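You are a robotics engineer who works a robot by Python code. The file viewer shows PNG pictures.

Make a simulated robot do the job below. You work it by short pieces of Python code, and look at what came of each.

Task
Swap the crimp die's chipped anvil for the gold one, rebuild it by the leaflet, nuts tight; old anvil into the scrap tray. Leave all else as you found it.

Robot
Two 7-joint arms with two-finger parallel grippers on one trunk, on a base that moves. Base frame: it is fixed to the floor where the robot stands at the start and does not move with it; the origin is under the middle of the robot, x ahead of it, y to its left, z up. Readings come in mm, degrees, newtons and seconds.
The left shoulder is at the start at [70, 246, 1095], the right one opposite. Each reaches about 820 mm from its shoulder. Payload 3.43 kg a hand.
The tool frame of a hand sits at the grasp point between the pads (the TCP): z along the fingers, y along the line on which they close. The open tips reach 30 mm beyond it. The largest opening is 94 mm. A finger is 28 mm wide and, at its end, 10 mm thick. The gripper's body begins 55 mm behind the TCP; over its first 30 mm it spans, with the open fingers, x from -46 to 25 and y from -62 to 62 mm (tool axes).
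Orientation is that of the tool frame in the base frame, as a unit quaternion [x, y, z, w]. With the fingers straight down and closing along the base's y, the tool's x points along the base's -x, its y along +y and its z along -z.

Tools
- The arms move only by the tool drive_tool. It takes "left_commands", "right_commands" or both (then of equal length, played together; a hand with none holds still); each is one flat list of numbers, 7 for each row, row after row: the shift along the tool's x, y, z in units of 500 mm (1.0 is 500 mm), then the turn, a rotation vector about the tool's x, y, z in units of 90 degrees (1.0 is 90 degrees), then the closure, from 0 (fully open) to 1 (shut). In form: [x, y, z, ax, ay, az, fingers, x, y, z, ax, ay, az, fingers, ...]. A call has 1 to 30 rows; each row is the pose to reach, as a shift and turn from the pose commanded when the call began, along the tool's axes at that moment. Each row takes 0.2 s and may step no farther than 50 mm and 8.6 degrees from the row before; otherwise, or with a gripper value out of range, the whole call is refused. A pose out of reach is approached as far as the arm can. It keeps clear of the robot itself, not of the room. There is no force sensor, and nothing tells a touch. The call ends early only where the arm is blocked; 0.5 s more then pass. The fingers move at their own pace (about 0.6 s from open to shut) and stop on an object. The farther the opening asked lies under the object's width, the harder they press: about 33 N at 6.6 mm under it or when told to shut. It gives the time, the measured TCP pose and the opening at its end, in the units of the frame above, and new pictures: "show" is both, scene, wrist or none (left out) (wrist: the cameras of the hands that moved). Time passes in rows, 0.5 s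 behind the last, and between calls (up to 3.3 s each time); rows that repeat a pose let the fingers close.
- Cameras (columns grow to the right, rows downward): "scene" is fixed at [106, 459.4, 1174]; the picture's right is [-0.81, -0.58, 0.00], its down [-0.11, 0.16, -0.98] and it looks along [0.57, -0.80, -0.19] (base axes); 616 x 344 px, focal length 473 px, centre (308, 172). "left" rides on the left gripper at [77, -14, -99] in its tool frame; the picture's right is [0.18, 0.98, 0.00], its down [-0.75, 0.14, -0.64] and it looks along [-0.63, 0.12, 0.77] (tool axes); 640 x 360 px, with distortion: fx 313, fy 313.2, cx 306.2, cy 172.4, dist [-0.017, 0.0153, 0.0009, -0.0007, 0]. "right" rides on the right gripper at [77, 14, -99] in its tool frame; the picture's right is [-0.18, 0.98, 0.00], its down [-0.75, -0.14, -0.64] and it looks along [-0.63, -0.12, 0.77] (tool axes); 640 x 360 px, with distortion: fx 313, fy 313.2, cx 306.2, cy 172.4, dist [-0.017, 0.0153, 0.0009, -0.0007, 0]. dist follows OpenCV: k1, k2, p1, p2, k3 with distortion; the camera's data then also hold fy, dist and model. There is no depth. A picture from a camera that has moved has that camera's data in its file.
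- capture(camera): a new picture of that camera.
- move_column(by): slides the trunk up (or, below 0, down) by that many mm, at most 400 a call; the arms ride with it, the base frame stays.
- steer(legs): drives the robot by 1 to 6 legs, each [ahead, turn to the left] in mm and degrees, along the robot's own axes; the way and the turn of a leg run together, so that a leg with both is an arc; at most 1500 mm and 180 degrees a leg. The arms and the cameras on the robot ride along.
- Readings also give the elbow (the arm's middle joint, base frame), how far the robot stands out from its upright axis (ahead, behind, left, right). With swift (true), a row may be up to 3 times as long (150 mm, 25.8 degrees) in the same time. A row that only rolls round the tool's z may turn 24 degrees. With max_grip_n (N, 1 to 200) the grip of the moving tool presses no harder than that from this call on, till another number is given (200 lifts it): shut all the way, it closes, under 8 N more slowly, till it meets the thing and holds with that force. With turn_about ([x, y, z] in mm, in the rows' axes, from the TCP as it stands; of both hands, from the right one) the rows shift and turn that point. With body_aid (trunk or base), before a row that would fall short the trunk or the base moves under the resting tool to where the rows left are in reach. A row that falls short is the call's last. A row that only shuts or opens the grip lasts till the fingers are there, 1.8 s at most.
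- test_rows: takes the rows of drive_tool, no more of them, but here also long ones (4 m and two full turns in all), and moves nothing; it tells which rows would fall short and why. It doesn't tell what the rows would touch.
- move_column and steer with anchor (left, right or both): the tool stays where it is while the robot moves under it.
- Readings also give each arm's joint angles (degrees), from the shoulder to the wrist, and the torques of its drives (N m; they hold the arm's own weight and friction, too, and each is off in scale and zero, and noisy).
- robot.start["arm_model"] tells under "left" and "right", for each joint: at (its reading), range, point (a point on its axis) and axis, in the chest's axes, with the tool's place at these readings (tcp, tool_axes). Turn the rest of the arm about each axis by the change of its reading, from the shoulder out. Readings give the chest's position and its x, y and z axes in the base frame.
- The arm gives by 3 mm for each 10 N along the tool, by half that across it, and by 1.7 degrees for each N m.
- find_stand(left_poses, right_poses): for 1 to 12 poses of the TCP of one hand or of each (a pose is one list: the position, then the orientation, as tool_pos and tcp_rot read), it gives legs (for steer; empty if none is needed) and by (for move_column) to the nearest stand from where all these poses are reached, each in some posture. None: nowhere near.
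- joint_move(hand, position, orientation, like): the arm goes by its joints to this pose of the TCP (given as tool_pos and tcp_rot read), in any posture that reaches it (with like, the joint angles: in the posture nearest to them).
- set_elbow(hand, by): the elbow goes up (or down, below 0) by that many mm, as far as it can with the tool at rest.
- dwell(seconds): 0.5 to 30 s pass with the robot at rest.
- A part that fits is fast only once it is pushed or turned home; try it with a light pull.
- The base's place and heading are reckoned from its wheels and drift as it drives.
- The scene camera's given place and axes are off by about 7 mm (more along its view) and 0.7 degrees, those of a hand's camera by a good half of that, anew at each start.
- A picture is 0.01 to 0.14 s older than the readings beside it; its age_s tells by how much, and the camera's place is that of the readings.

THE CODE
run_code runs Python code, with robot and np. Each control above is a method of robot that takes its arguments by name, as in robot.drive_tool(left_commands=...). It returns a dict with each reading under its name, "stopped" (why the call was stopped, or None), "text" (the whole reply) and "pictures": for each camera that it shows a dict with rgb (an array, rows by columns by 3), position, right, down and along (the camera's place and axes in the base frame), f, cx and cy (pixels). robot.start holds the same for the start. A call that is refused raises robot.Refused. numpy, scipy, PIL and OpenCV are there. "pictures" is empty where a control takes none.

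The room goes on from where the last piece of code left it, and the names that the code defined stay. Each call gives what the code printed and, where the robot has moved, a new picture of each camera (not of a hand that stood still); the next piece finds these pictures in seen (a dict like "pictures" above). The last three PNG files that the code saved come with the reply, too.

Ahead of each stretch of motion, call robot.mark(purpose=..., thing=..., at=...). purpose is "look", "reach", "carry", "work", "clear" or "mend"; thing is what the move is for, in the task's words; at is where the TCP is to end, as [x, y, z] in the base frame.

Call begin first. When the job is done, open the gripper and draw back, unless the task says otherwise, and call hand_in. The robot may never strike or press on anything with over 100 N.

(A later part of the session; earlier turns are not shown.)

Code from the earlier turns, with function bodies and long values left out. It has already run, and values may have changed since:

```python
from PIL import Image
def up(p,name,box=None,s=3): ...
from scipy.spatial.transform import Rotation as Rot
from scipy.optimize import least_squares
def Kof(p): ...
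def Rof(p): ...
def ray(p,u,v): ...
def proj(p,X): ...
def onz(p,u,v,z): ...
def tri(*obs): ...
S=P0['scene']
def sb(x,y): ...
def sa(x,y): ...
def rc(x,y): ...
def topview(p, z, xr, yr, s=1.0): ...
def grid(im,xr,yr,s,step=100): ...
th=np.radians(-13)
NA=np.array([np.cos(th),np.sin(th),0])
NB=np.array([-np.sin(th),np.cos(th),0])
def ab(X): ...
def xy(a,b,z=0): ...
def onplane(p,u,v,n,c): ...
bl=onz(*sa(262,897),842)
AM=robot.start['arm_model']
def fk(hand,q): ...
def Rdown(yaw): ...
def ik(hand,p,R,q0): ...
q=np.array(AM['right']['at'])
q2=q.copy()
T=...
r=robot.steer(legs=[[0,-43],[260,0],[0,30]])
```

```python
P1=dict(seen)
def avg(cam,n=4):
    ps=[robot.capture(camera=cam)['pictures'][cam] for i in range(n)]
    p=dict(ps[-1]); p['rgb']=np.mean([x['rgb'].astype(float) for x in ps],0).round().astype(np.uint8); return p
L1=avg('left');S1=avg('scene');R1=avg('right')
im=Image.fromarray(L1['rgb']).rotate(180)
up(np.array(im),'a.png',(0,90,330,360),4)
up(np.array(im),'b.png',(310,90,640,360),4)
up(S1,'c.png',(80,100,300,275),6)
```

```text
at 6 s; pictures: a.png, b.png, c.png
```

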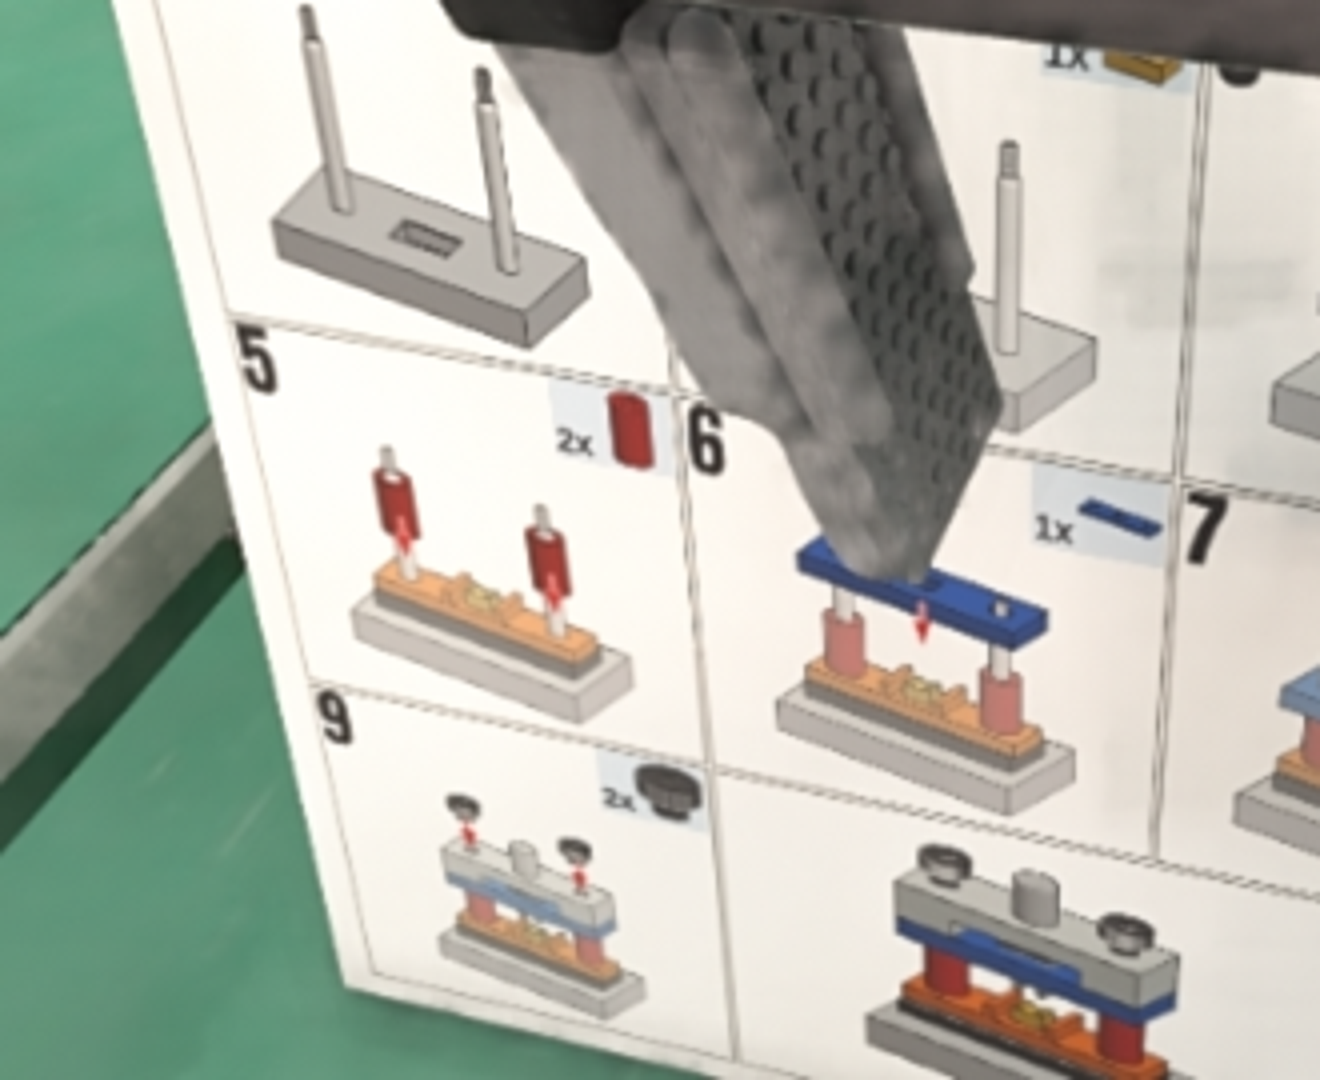

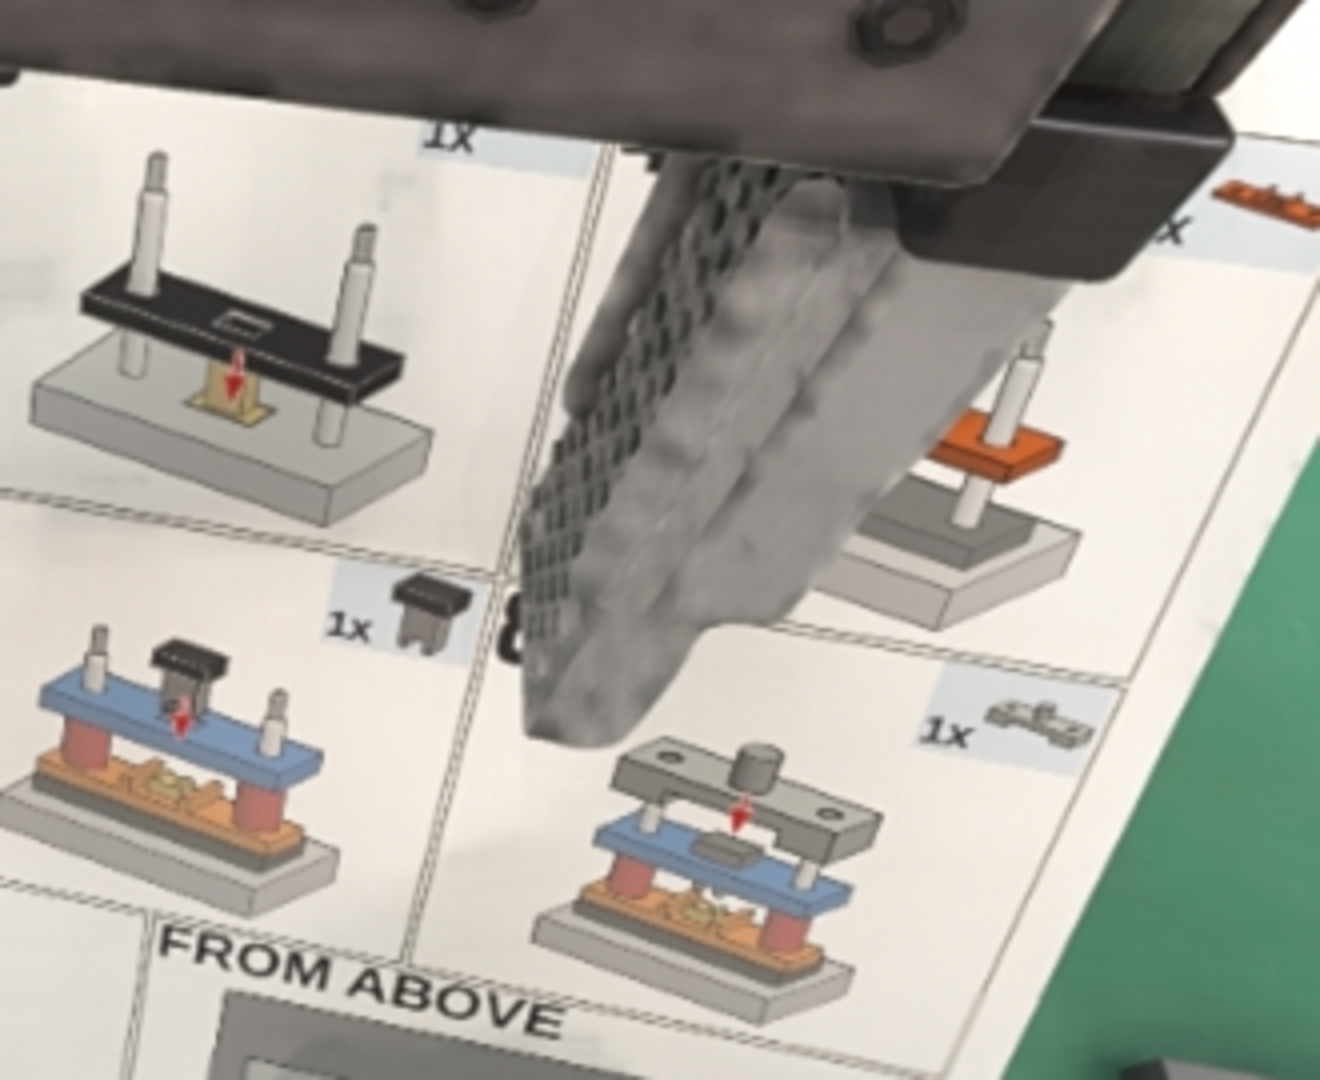

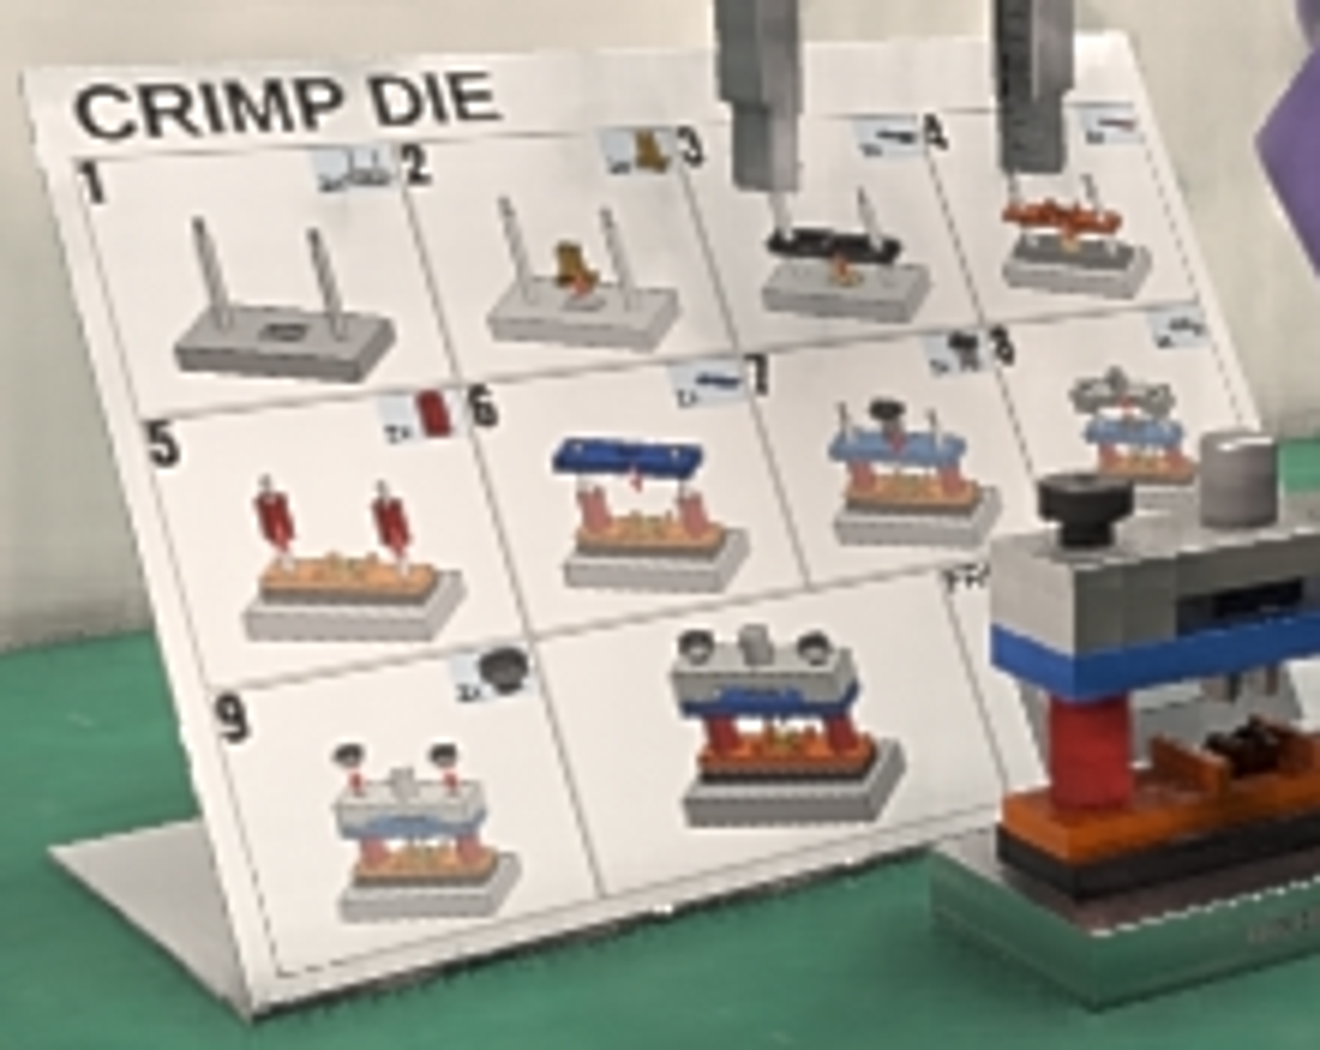

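```python
from scipy.spatial.transform import Slerp
last=r
def meas(h,rr=None):
    rr=rr or last
    return np.array(rr[h+'_tool_pos'],float),Rot.from_quat(rr[h+'_tcp_rot']).as_matrix()
CMD={h:meas(h) for h in('left','right')}
GR={'left':0.,'right':0.}
def clos(w): return float(np.clip(1-w/94.,0,1))
def yawof(R): return np.degrees(np.arctan2(-R[1,0],-R[0,0]))
def seg(P0_,R0,P1_,R1,n,ease=True):
    rv=Rot.from_matrix(R0.T@R1).as_rotvec(); out=[]
    for i in range(1,n+1):
        s=i/n
        if ease: s=0.5*s+0.5*(s*s*(3-2*s))
        out.append((P0_+(P1_-P0_)*s,R0@Rot.from_rotvec(rv*s).as_matrix()))
    return out
def nrows(P0_,R0,P1_,R1,v=45,w=8):
    d=np.linalg.norm(P1_-P0_);a=np.degrees(Rot.from_matrix(R0.T@R1).magnitude())
    return int(max(1,np.ceil(1.25*max(d/v,a/w))))
def torows(h,poses,grips):
    P,R=CMD[h];rows=[]
    for (p,Rm),g in zip(poses,grips):
        rows+=list(R.T@(p-P)/500)+list(Rot.from_matrix(R.T@Rm).as_rotvec()/(np.pi/2))+[float(g)]
    return [float(x) for x in rows]
LOG=[]
def show(h):
    p,R=meas(h);P,Rc=CMD[h]
    print(h,'pos',p,'yaw %.1f'%yawof(R),'err',p-P,'rot err',np.degrees(Rot.from_matrix(R@Rc.T).as_rotvec()),'w',last[h+'_width'],'q',np.round(last[h+'_joint angles']).astype(int))
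def run(plans,test=False,quiet=False,**kw):
    # plans: {hand:(poses,grips)}
    global last
    a={h+'_commands':torows(h,*pl) for h,pl in plans.items()}
    if test:
        t=robot.test_rows(**a);print(t['text']);return t
    rr=robot.drive_tool(**a,**kw);last=rr;LOG.append({k:v for k,v in rr.items() if k!='pictures'})
    for h,pl in plans.items():
        CMD[h]=pl[0][-1];GR[h]=pl[1][-1]
    if rr['stopped']:
        print('STOPPED',rr['stopped']);print(rr['text'])
        for h in plans: CMD[h]=meas(h)
    if not quiet:
        for h in plans: show(h)
    return rr
VIEWS=[]
def snap(cam,tag,n=3):
    p=avg(cam,n)
    if cam!='scene': p['tcp']=meas(cam);p['w']=last[cam+'_width']
    p['tag']=tag;p['cam']=cam;VIEWS.append(p);return p
for c,p in(('left',L1),('right',R1)):
    p['tcp']=meas(c);p['w']=last[c+'_width'];p['tag']='stand';p['cam']=c;VIEWS.append(p)
C=np.array([648,-228,0.]);dy=np.radians(-19)
W=np.array([np.cos(dy),np.sin(dy),0]);U=np.array([-np.sin(dy),np.cos(dy),0])
az=np.radians(38)
camL=C+285*(np.cos(az)*U-np.sin(az)*W)+[0,0,1020]
RL=Rot.from_euler('z',-71-9,degrees=True).as_matrix()@Rot.from_euler('y',-42,degrees=True).as_matrix()@Rdown(0)
PL=camL-RL@np.array([77,-14,-99.])
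print(camL,PL,RL@np.array([-.63,.12,.77]),ab(PL))
Mid=(np.array([640,-120,1112.]),Rot.from_euler('z',-45,degrees=True).as_matrix()@Rot.from_euler('y',-12,degrees=True).as_matrix()@Rdown(0))
l1=seg(*CMD['left'],*Mid,6);l2=seg(*Mid,PL,RL,8)
RM=(np.array([590,-450,1085.]),Rdown(15))
r1=seg(*CMD['right'],*RM,6);r2=seg(*RM,np.array([630,-280,1065.]),Rdown(45),8)
run({'left':(l1+l2,[0]*14),'right':(r1+r2,[0]*14)},test=True);
```

```text
[ 555.21   41.47 1020.  ] [590.44 -77.69 997.95] [ 0.29 -0.95 -0.15] [592.78  57.12 997.95]
every row is in reach
at 6 s; pictures: scene
```

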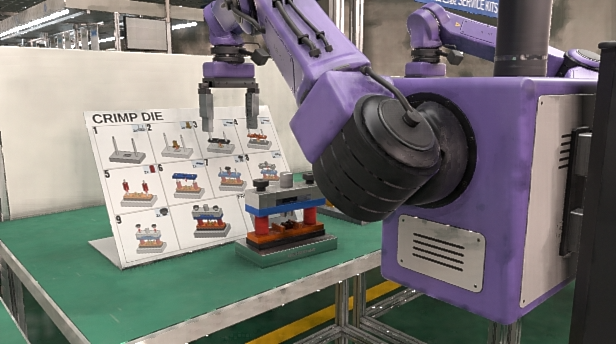

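```python
robot.mark(purpose="reach",thing="right nut",at=[590,-450,1085])
run({'left':(l1,[0]*6),'right':(r1,[0]*6)})
R2=snap('right','mid');L2=snap('left','mid')
up(R2,'a.png',None,2);up(L2,'b.png',None,2)
```

```text
left pos [ 639.9 -122.4 1111.5] yaw -45.0 err [-0.1 -2.4 -0.5] rot err [-0.01 -0.29  0.09] w 94.2 q [170  34  35 115 -14 -79  35]
right pos [ 589.8 -451.3 1083.5] yaw 14.9 err [-0.2 -1.3 -1.5] rot err [ 0.11  0.01 -0.07] w 93.9 q [126  47  77 104  76 120 167]
at 8 s; pictures: scene, right, left, a.png, b.png
```

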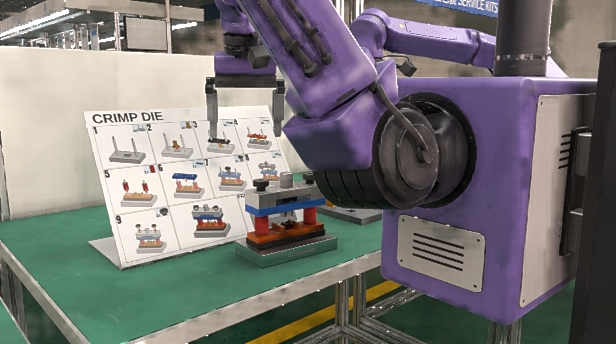

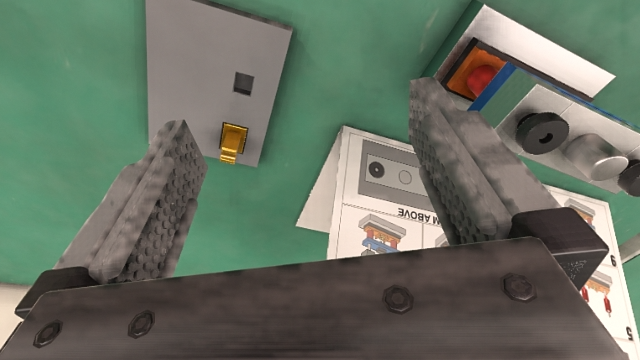

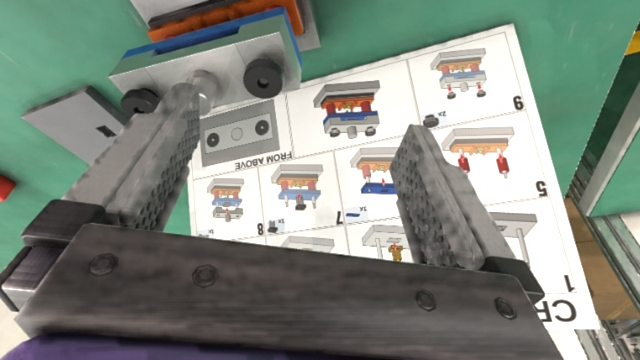

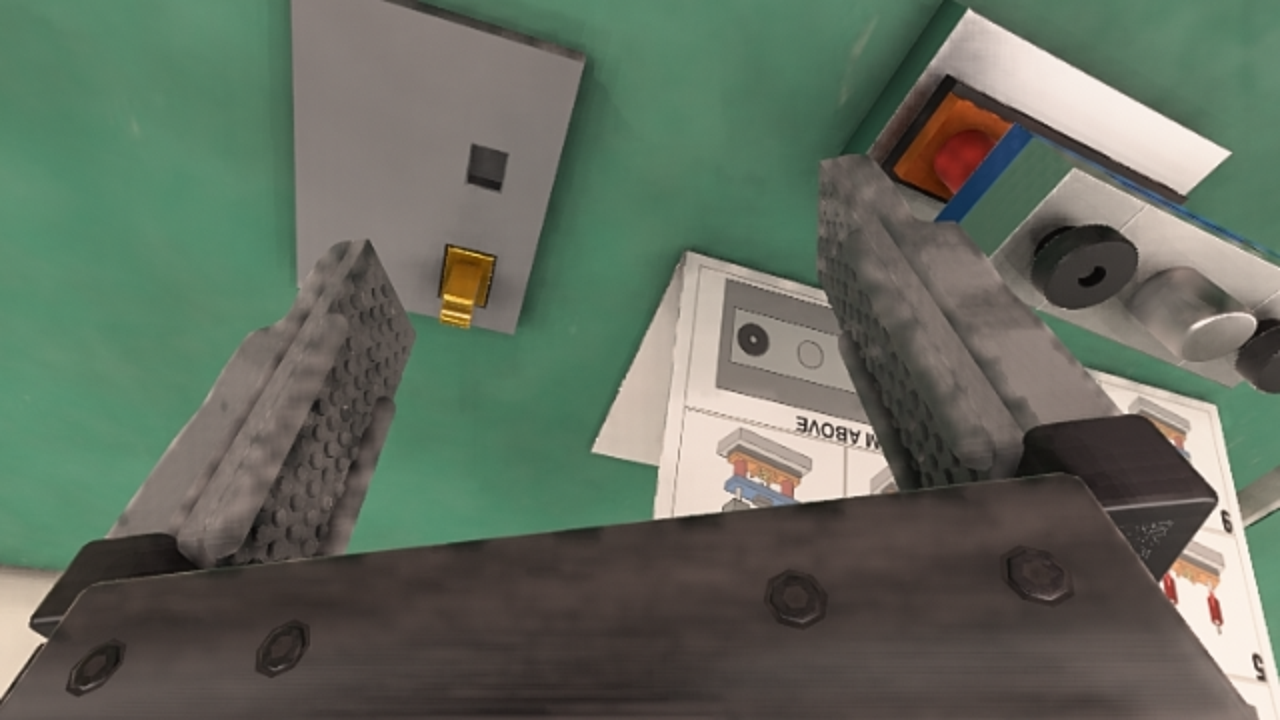

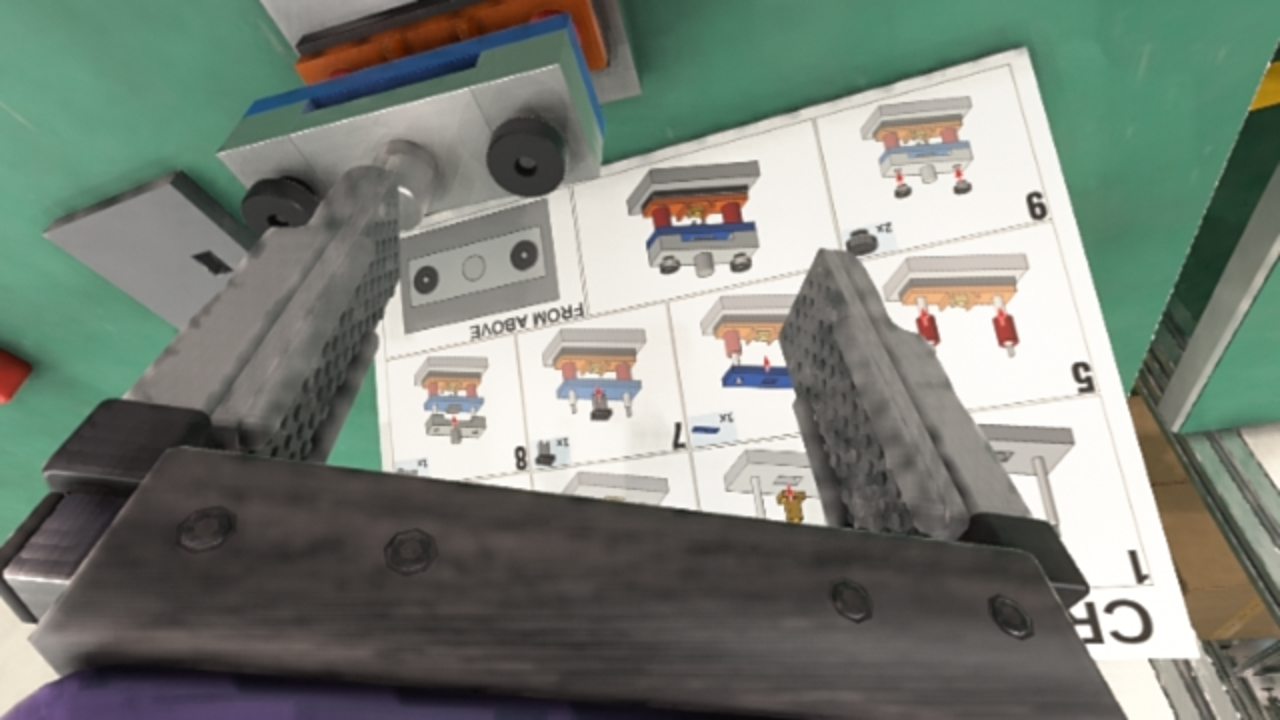

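```python
print(tri((R2,545,136),(L2,140,103)),tri((L2,262.5,81),(R2,642,181)))
robot.mark(purpose="reach",thing="right nut",at=[630,-280,1065])
r2=seg(*CMD['right'],np.array([630,-280,1065.]),Rdown(48),8)
run({'left':(l2,[0]*8),'right':(r2,list(np.linspace(0,clos(50),8)))})
R3=snap('right','aboveR');L3=snap('left','obs')
up(R3,'a.png',None,2);up(L3['rgb'][::-1,::-1],'b.png',(160,80,520,360),3.5)
print(last['text'])
```

```text
(array([ 619.09, -275.36,  995.95]), array([2.85, 2.85])) (array([ 655.67, -175.85,  997.23]), array([1.17, 1.17]))
left pos [590.2 -79.4 996.6] yaw -80.2 err [-0.24 -1.71 -1.35] rot err [-0.16 -0.14 -0.14] w 94.2 q [151  96  40 143 -52 -71   1]
right pos [ 627.4 -281.9 1064.5] yaw 47.9 err [-2.6 -1.9 -0.5] rot err [-0.09  0.21 -0.1 ] w 49.9 q [119  18  83  90  81 113 153]
t: 10.0
left_tool_pos: [590.2, -79.4, 996.6]
left_tcp_rot: [0.601, 0.714, -0.231, 0.276]
left_width: 94.2
left_joint angles: [151.0, 96.0, 40.1, 142.8, -52.0, -71.1, 0.6]
left_joint torques: [6.13, -6.0, 7.21, 0.39, 0.22, 0.63, -0.01]
left_elbow: [394.6, 326.9, 1072.6]
right_tool_pos: [627.4, -281.9, 1064.5]
right_tcp_rot: [-0.406, 0.914, 0.0, -0.002]
right_width: 49.9
right_joint angles: [119.0, 18.1, 82.9, 90.5, 80.6, 112.8, 152.9]
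right_joint torques: [10.51, 2.83, 11.48, -3.96, -0.04, -0.06, 0.08]
right_elbow: [428.3, -550.1, 1230.6]
left joints allow a turn about the tool's z of: [170.0, -170.0]
right joints allow a turn about the tool's z of: [20.0, -320.0]
trunk travel left (down, up): [-675.0, 165.0]
robot x, y, heading: [189.8, -174.9, -13.3]
stands out: [512.0, 272.0, 607.0, 373.0]
chest position: [188.1, -174.0, 1093.0]
chest axes: [[0.9723, -0.2337, -0.0002], [0.2337, 0.9723, 0.0], [0.0002, -0.0001, 1.0]]
at 10 s; pictures: scene, right, left, a.png, b.png
```

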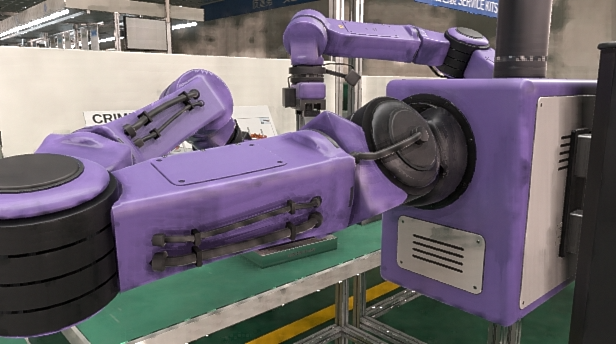

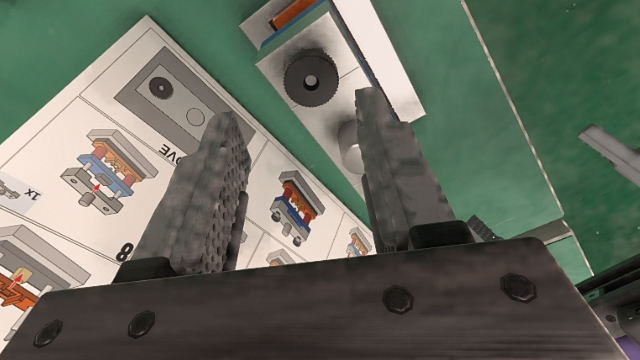

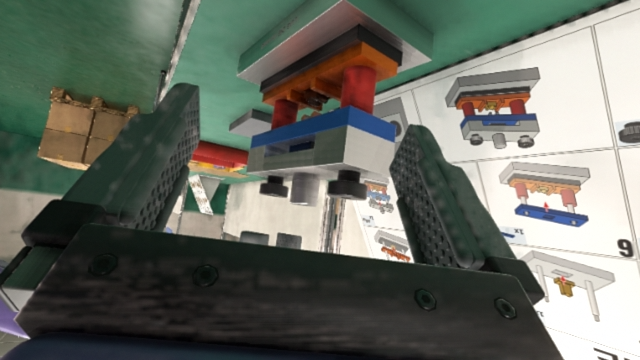

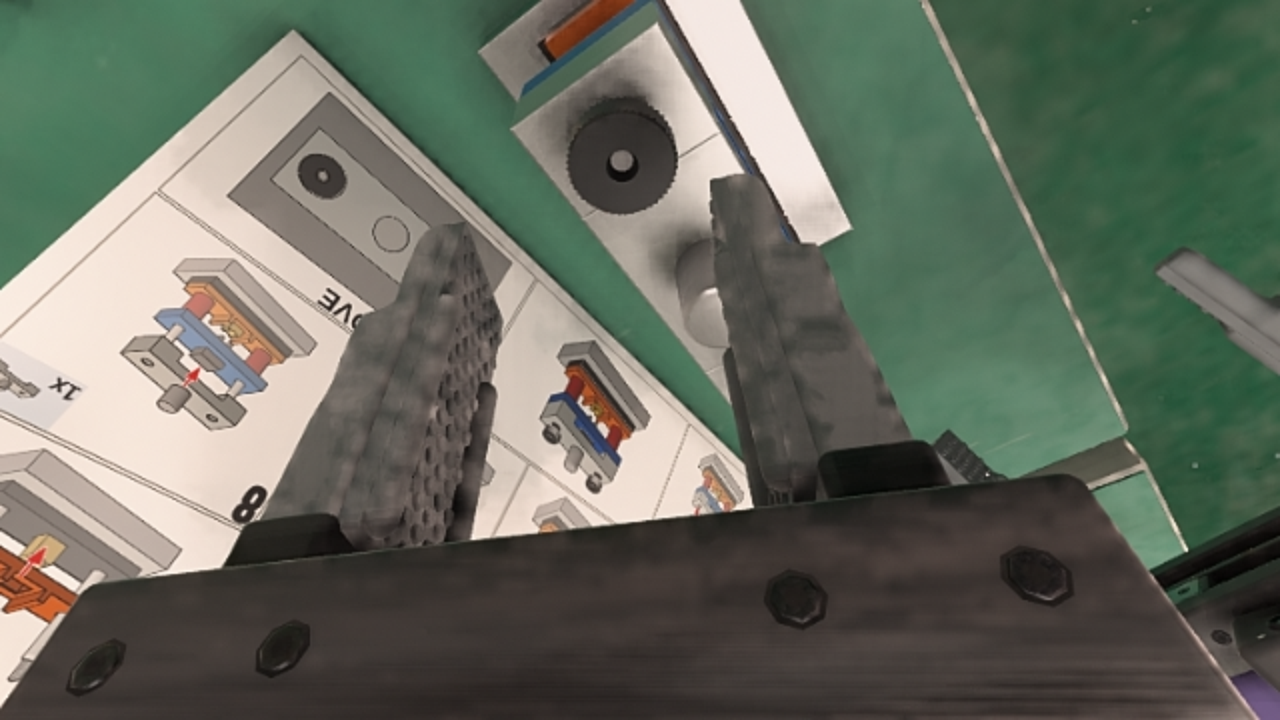

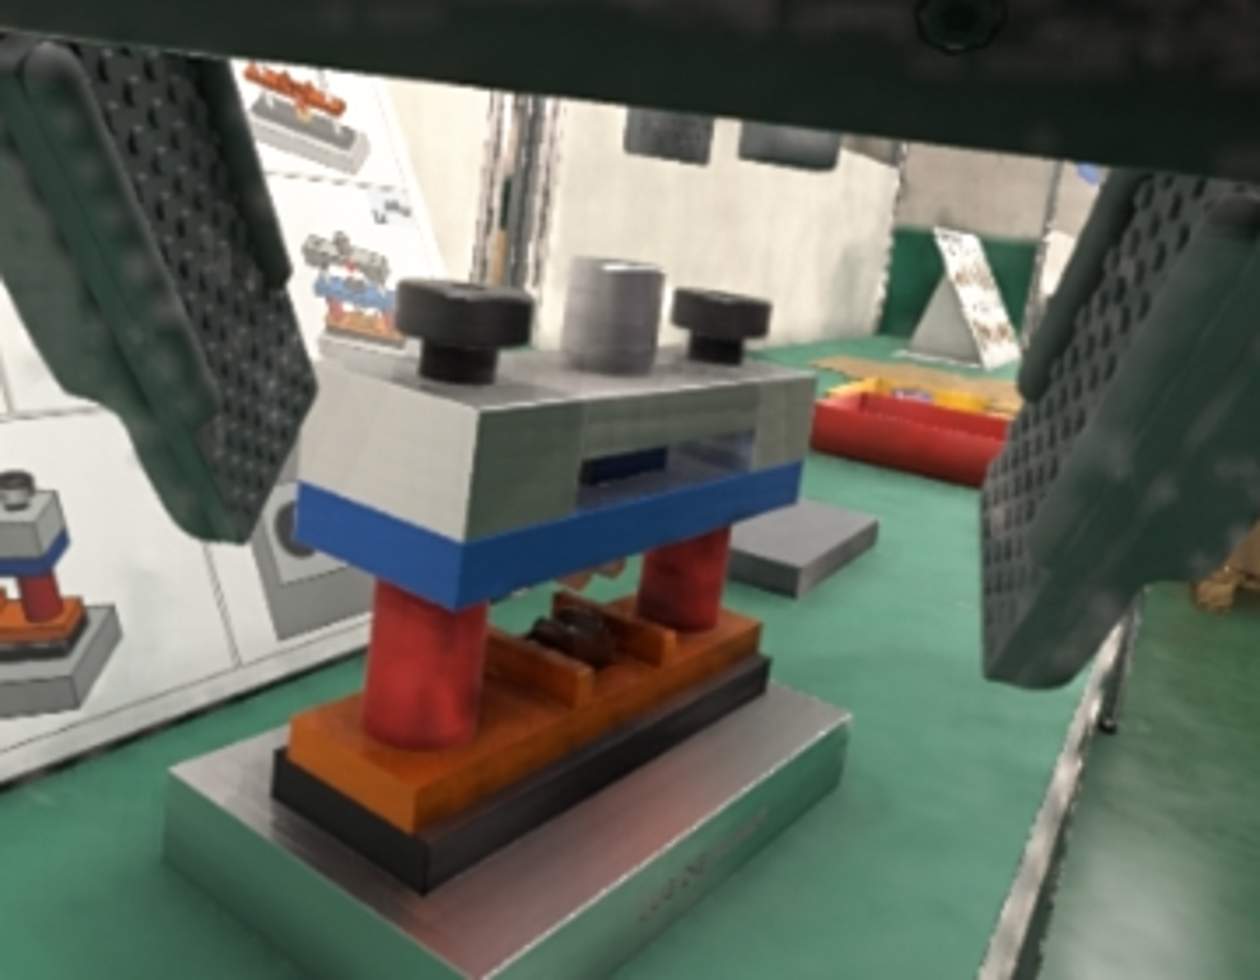

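```python
from PIL import ImageDraw
def zoom(p,name,box,s=6,step=10,pts=None,lines=None,gamma=1.0):
    rgb=p['rgb']
    if gamma!=1: rgb=(255*(rgb/255.)**gamma).astype(np.uint8)
    im=Image.fromarray(rgb).crop(box);im=im.resize((im.width*s,im.height*s),Image.BICUBIC)
    d=ImageDraw.Draw(im)
    f=lambda u,v:((u-box[0]+.5)*s-.5,(v-box[1]+.5)*s-.5)
    if step:
      for u in range(-(-box[0]//step)*step,box[2],step):
        x=f(u,0)[0];d.line([(x,0),(x,6)],fill='yellow');d.text((x+2,6),str(u),fill='yellow')
      for v in range(-(-box[1]//step)*step,box[3],step):
        y=f(0,v)[1];d.line([(0,y),(6,y)],fill='yellow');d.text((8,y-5),str(v),fill='yellow')
    for l in (lines or []):
        d.line([f(*q) for q in l],fill=(0,255,255),width=1)
    for q in (pts if pts is not None else []):
        x,y=f(*q);d.ellipse([x-1.5,y-1.5,x+1.5,y+1.5],fill=(255,0,255))
    if name: im.save(name)
    return im
zoom(R3,'a.png',(200,0,440,190),5,20,gamma=.7)
zoom(R2,'b.png',(400,0,640,200),5,20,gamma=.7)
zoom(L2,'c.png',(90,0,330,130),5,20,gamma=.7)
```

```text
at 10 s; pictures: a.png, b.png, c.png
```

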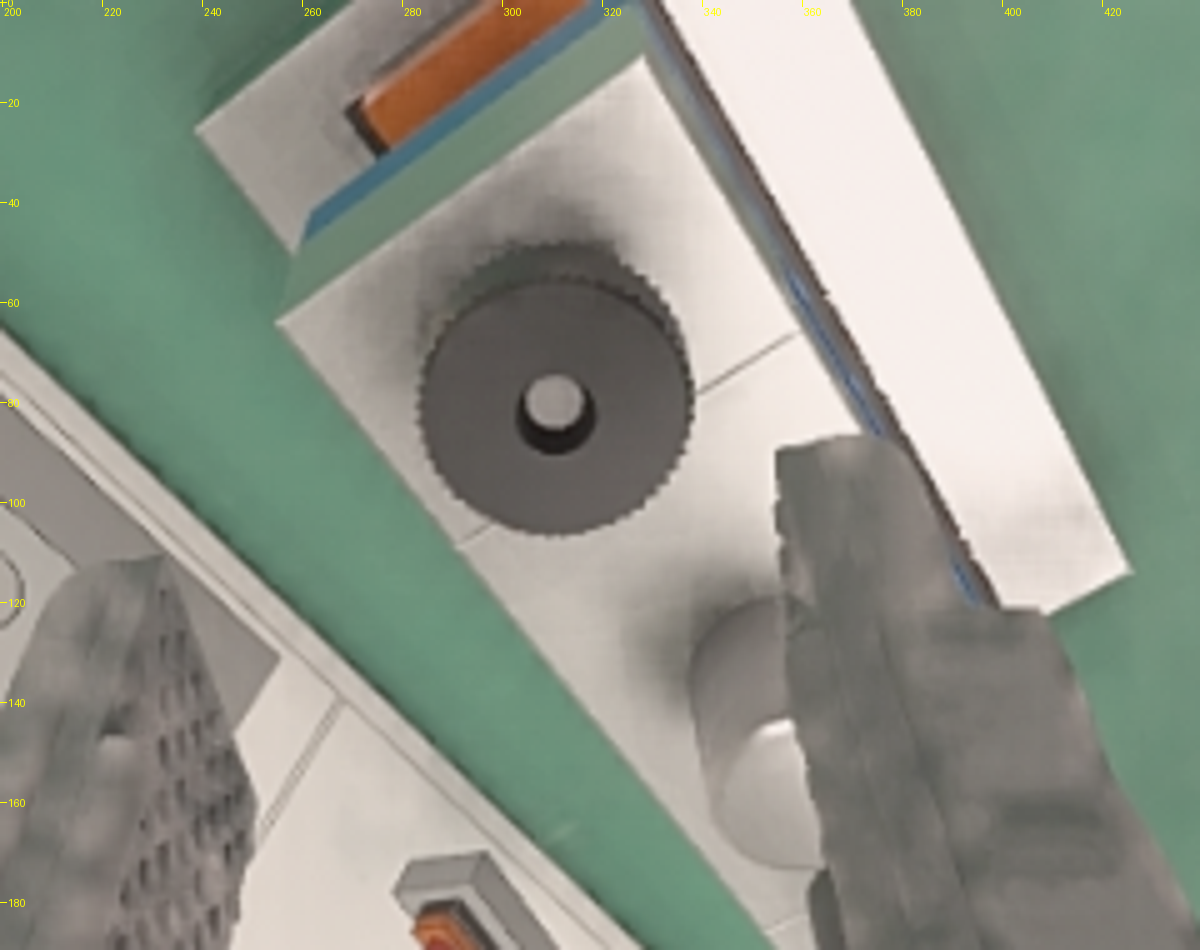

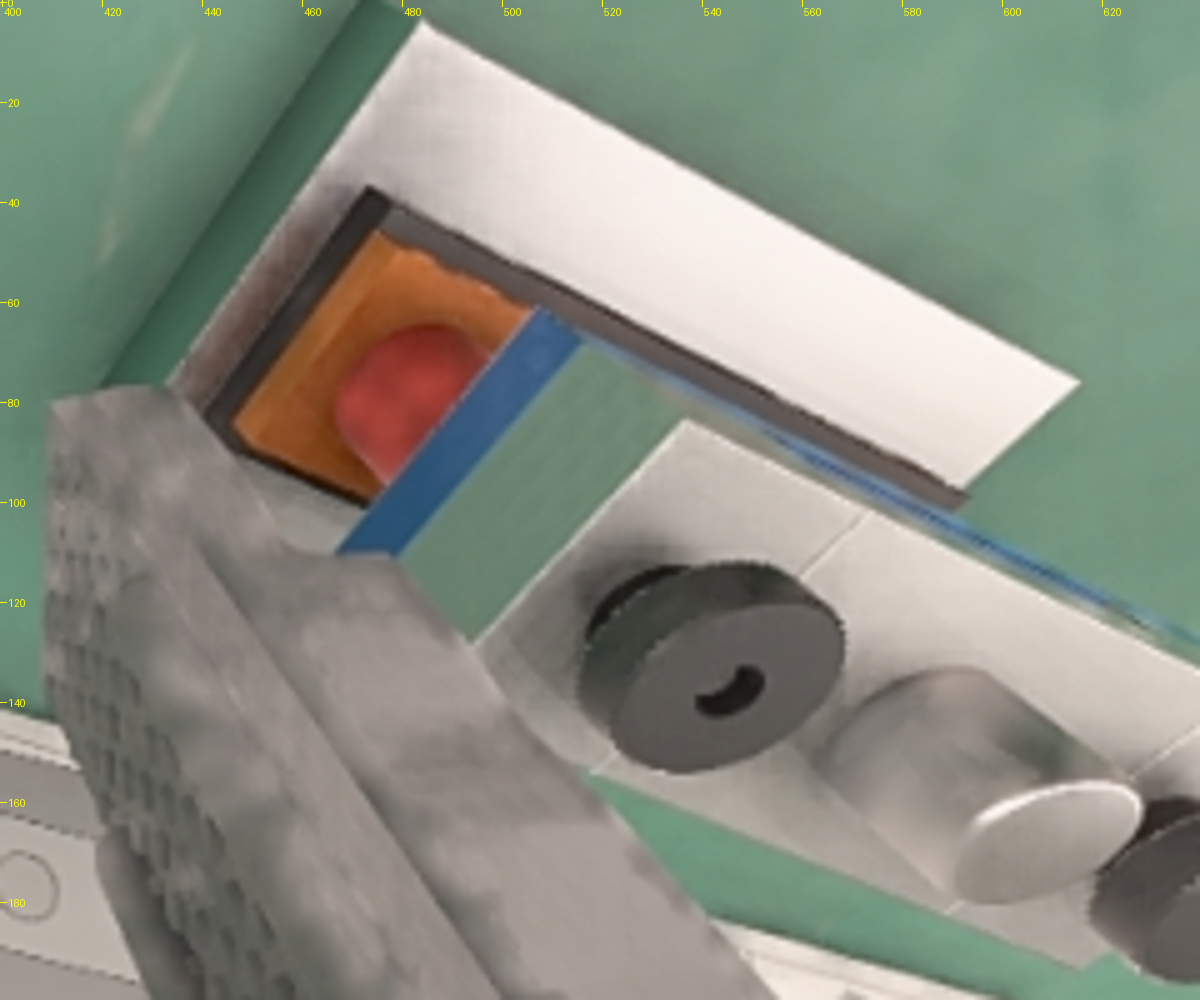

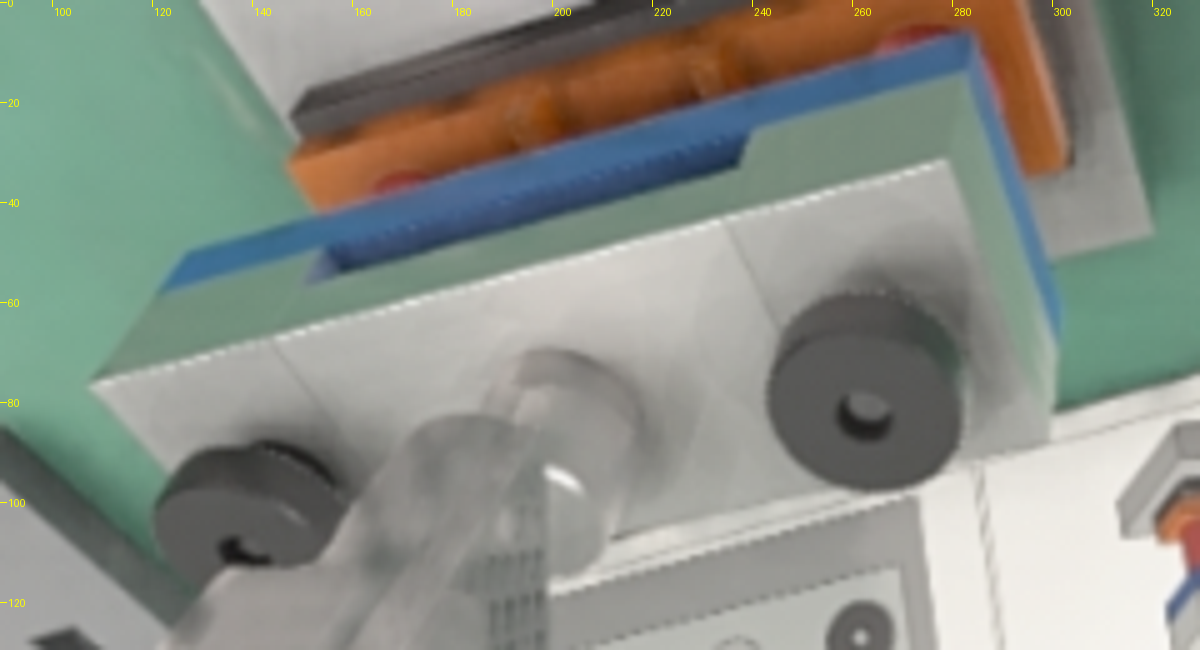

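```python
zoom(L3,'a.png',(230,0,440,210),6,10,gamma=.8)
ims=[zoom(R2,None,(140,0,310,180),4,20,gamma=.8),zoom(R1,None,(325,5,485,185),4,20,gamma=.8)]
def cat(ims,name):
    Wd=sum(i.width for i in ims);H=max(i.height for i in ims);o=Image.new('RGB',(Wd,H));x=0
    for i in ims:o.paste(i,(x,0));x+=i.width
    o.save(name)
cat(ims,'b.png')
cat([zoom(R1,None,(155,105,225,185),8,10,gamma=.8),zoom(R1,None,(395,65,465,145),8,10,gamma=.8)],'c.png')
```

```text
at 10 s; pictures: a.png, b.png, c.png
```

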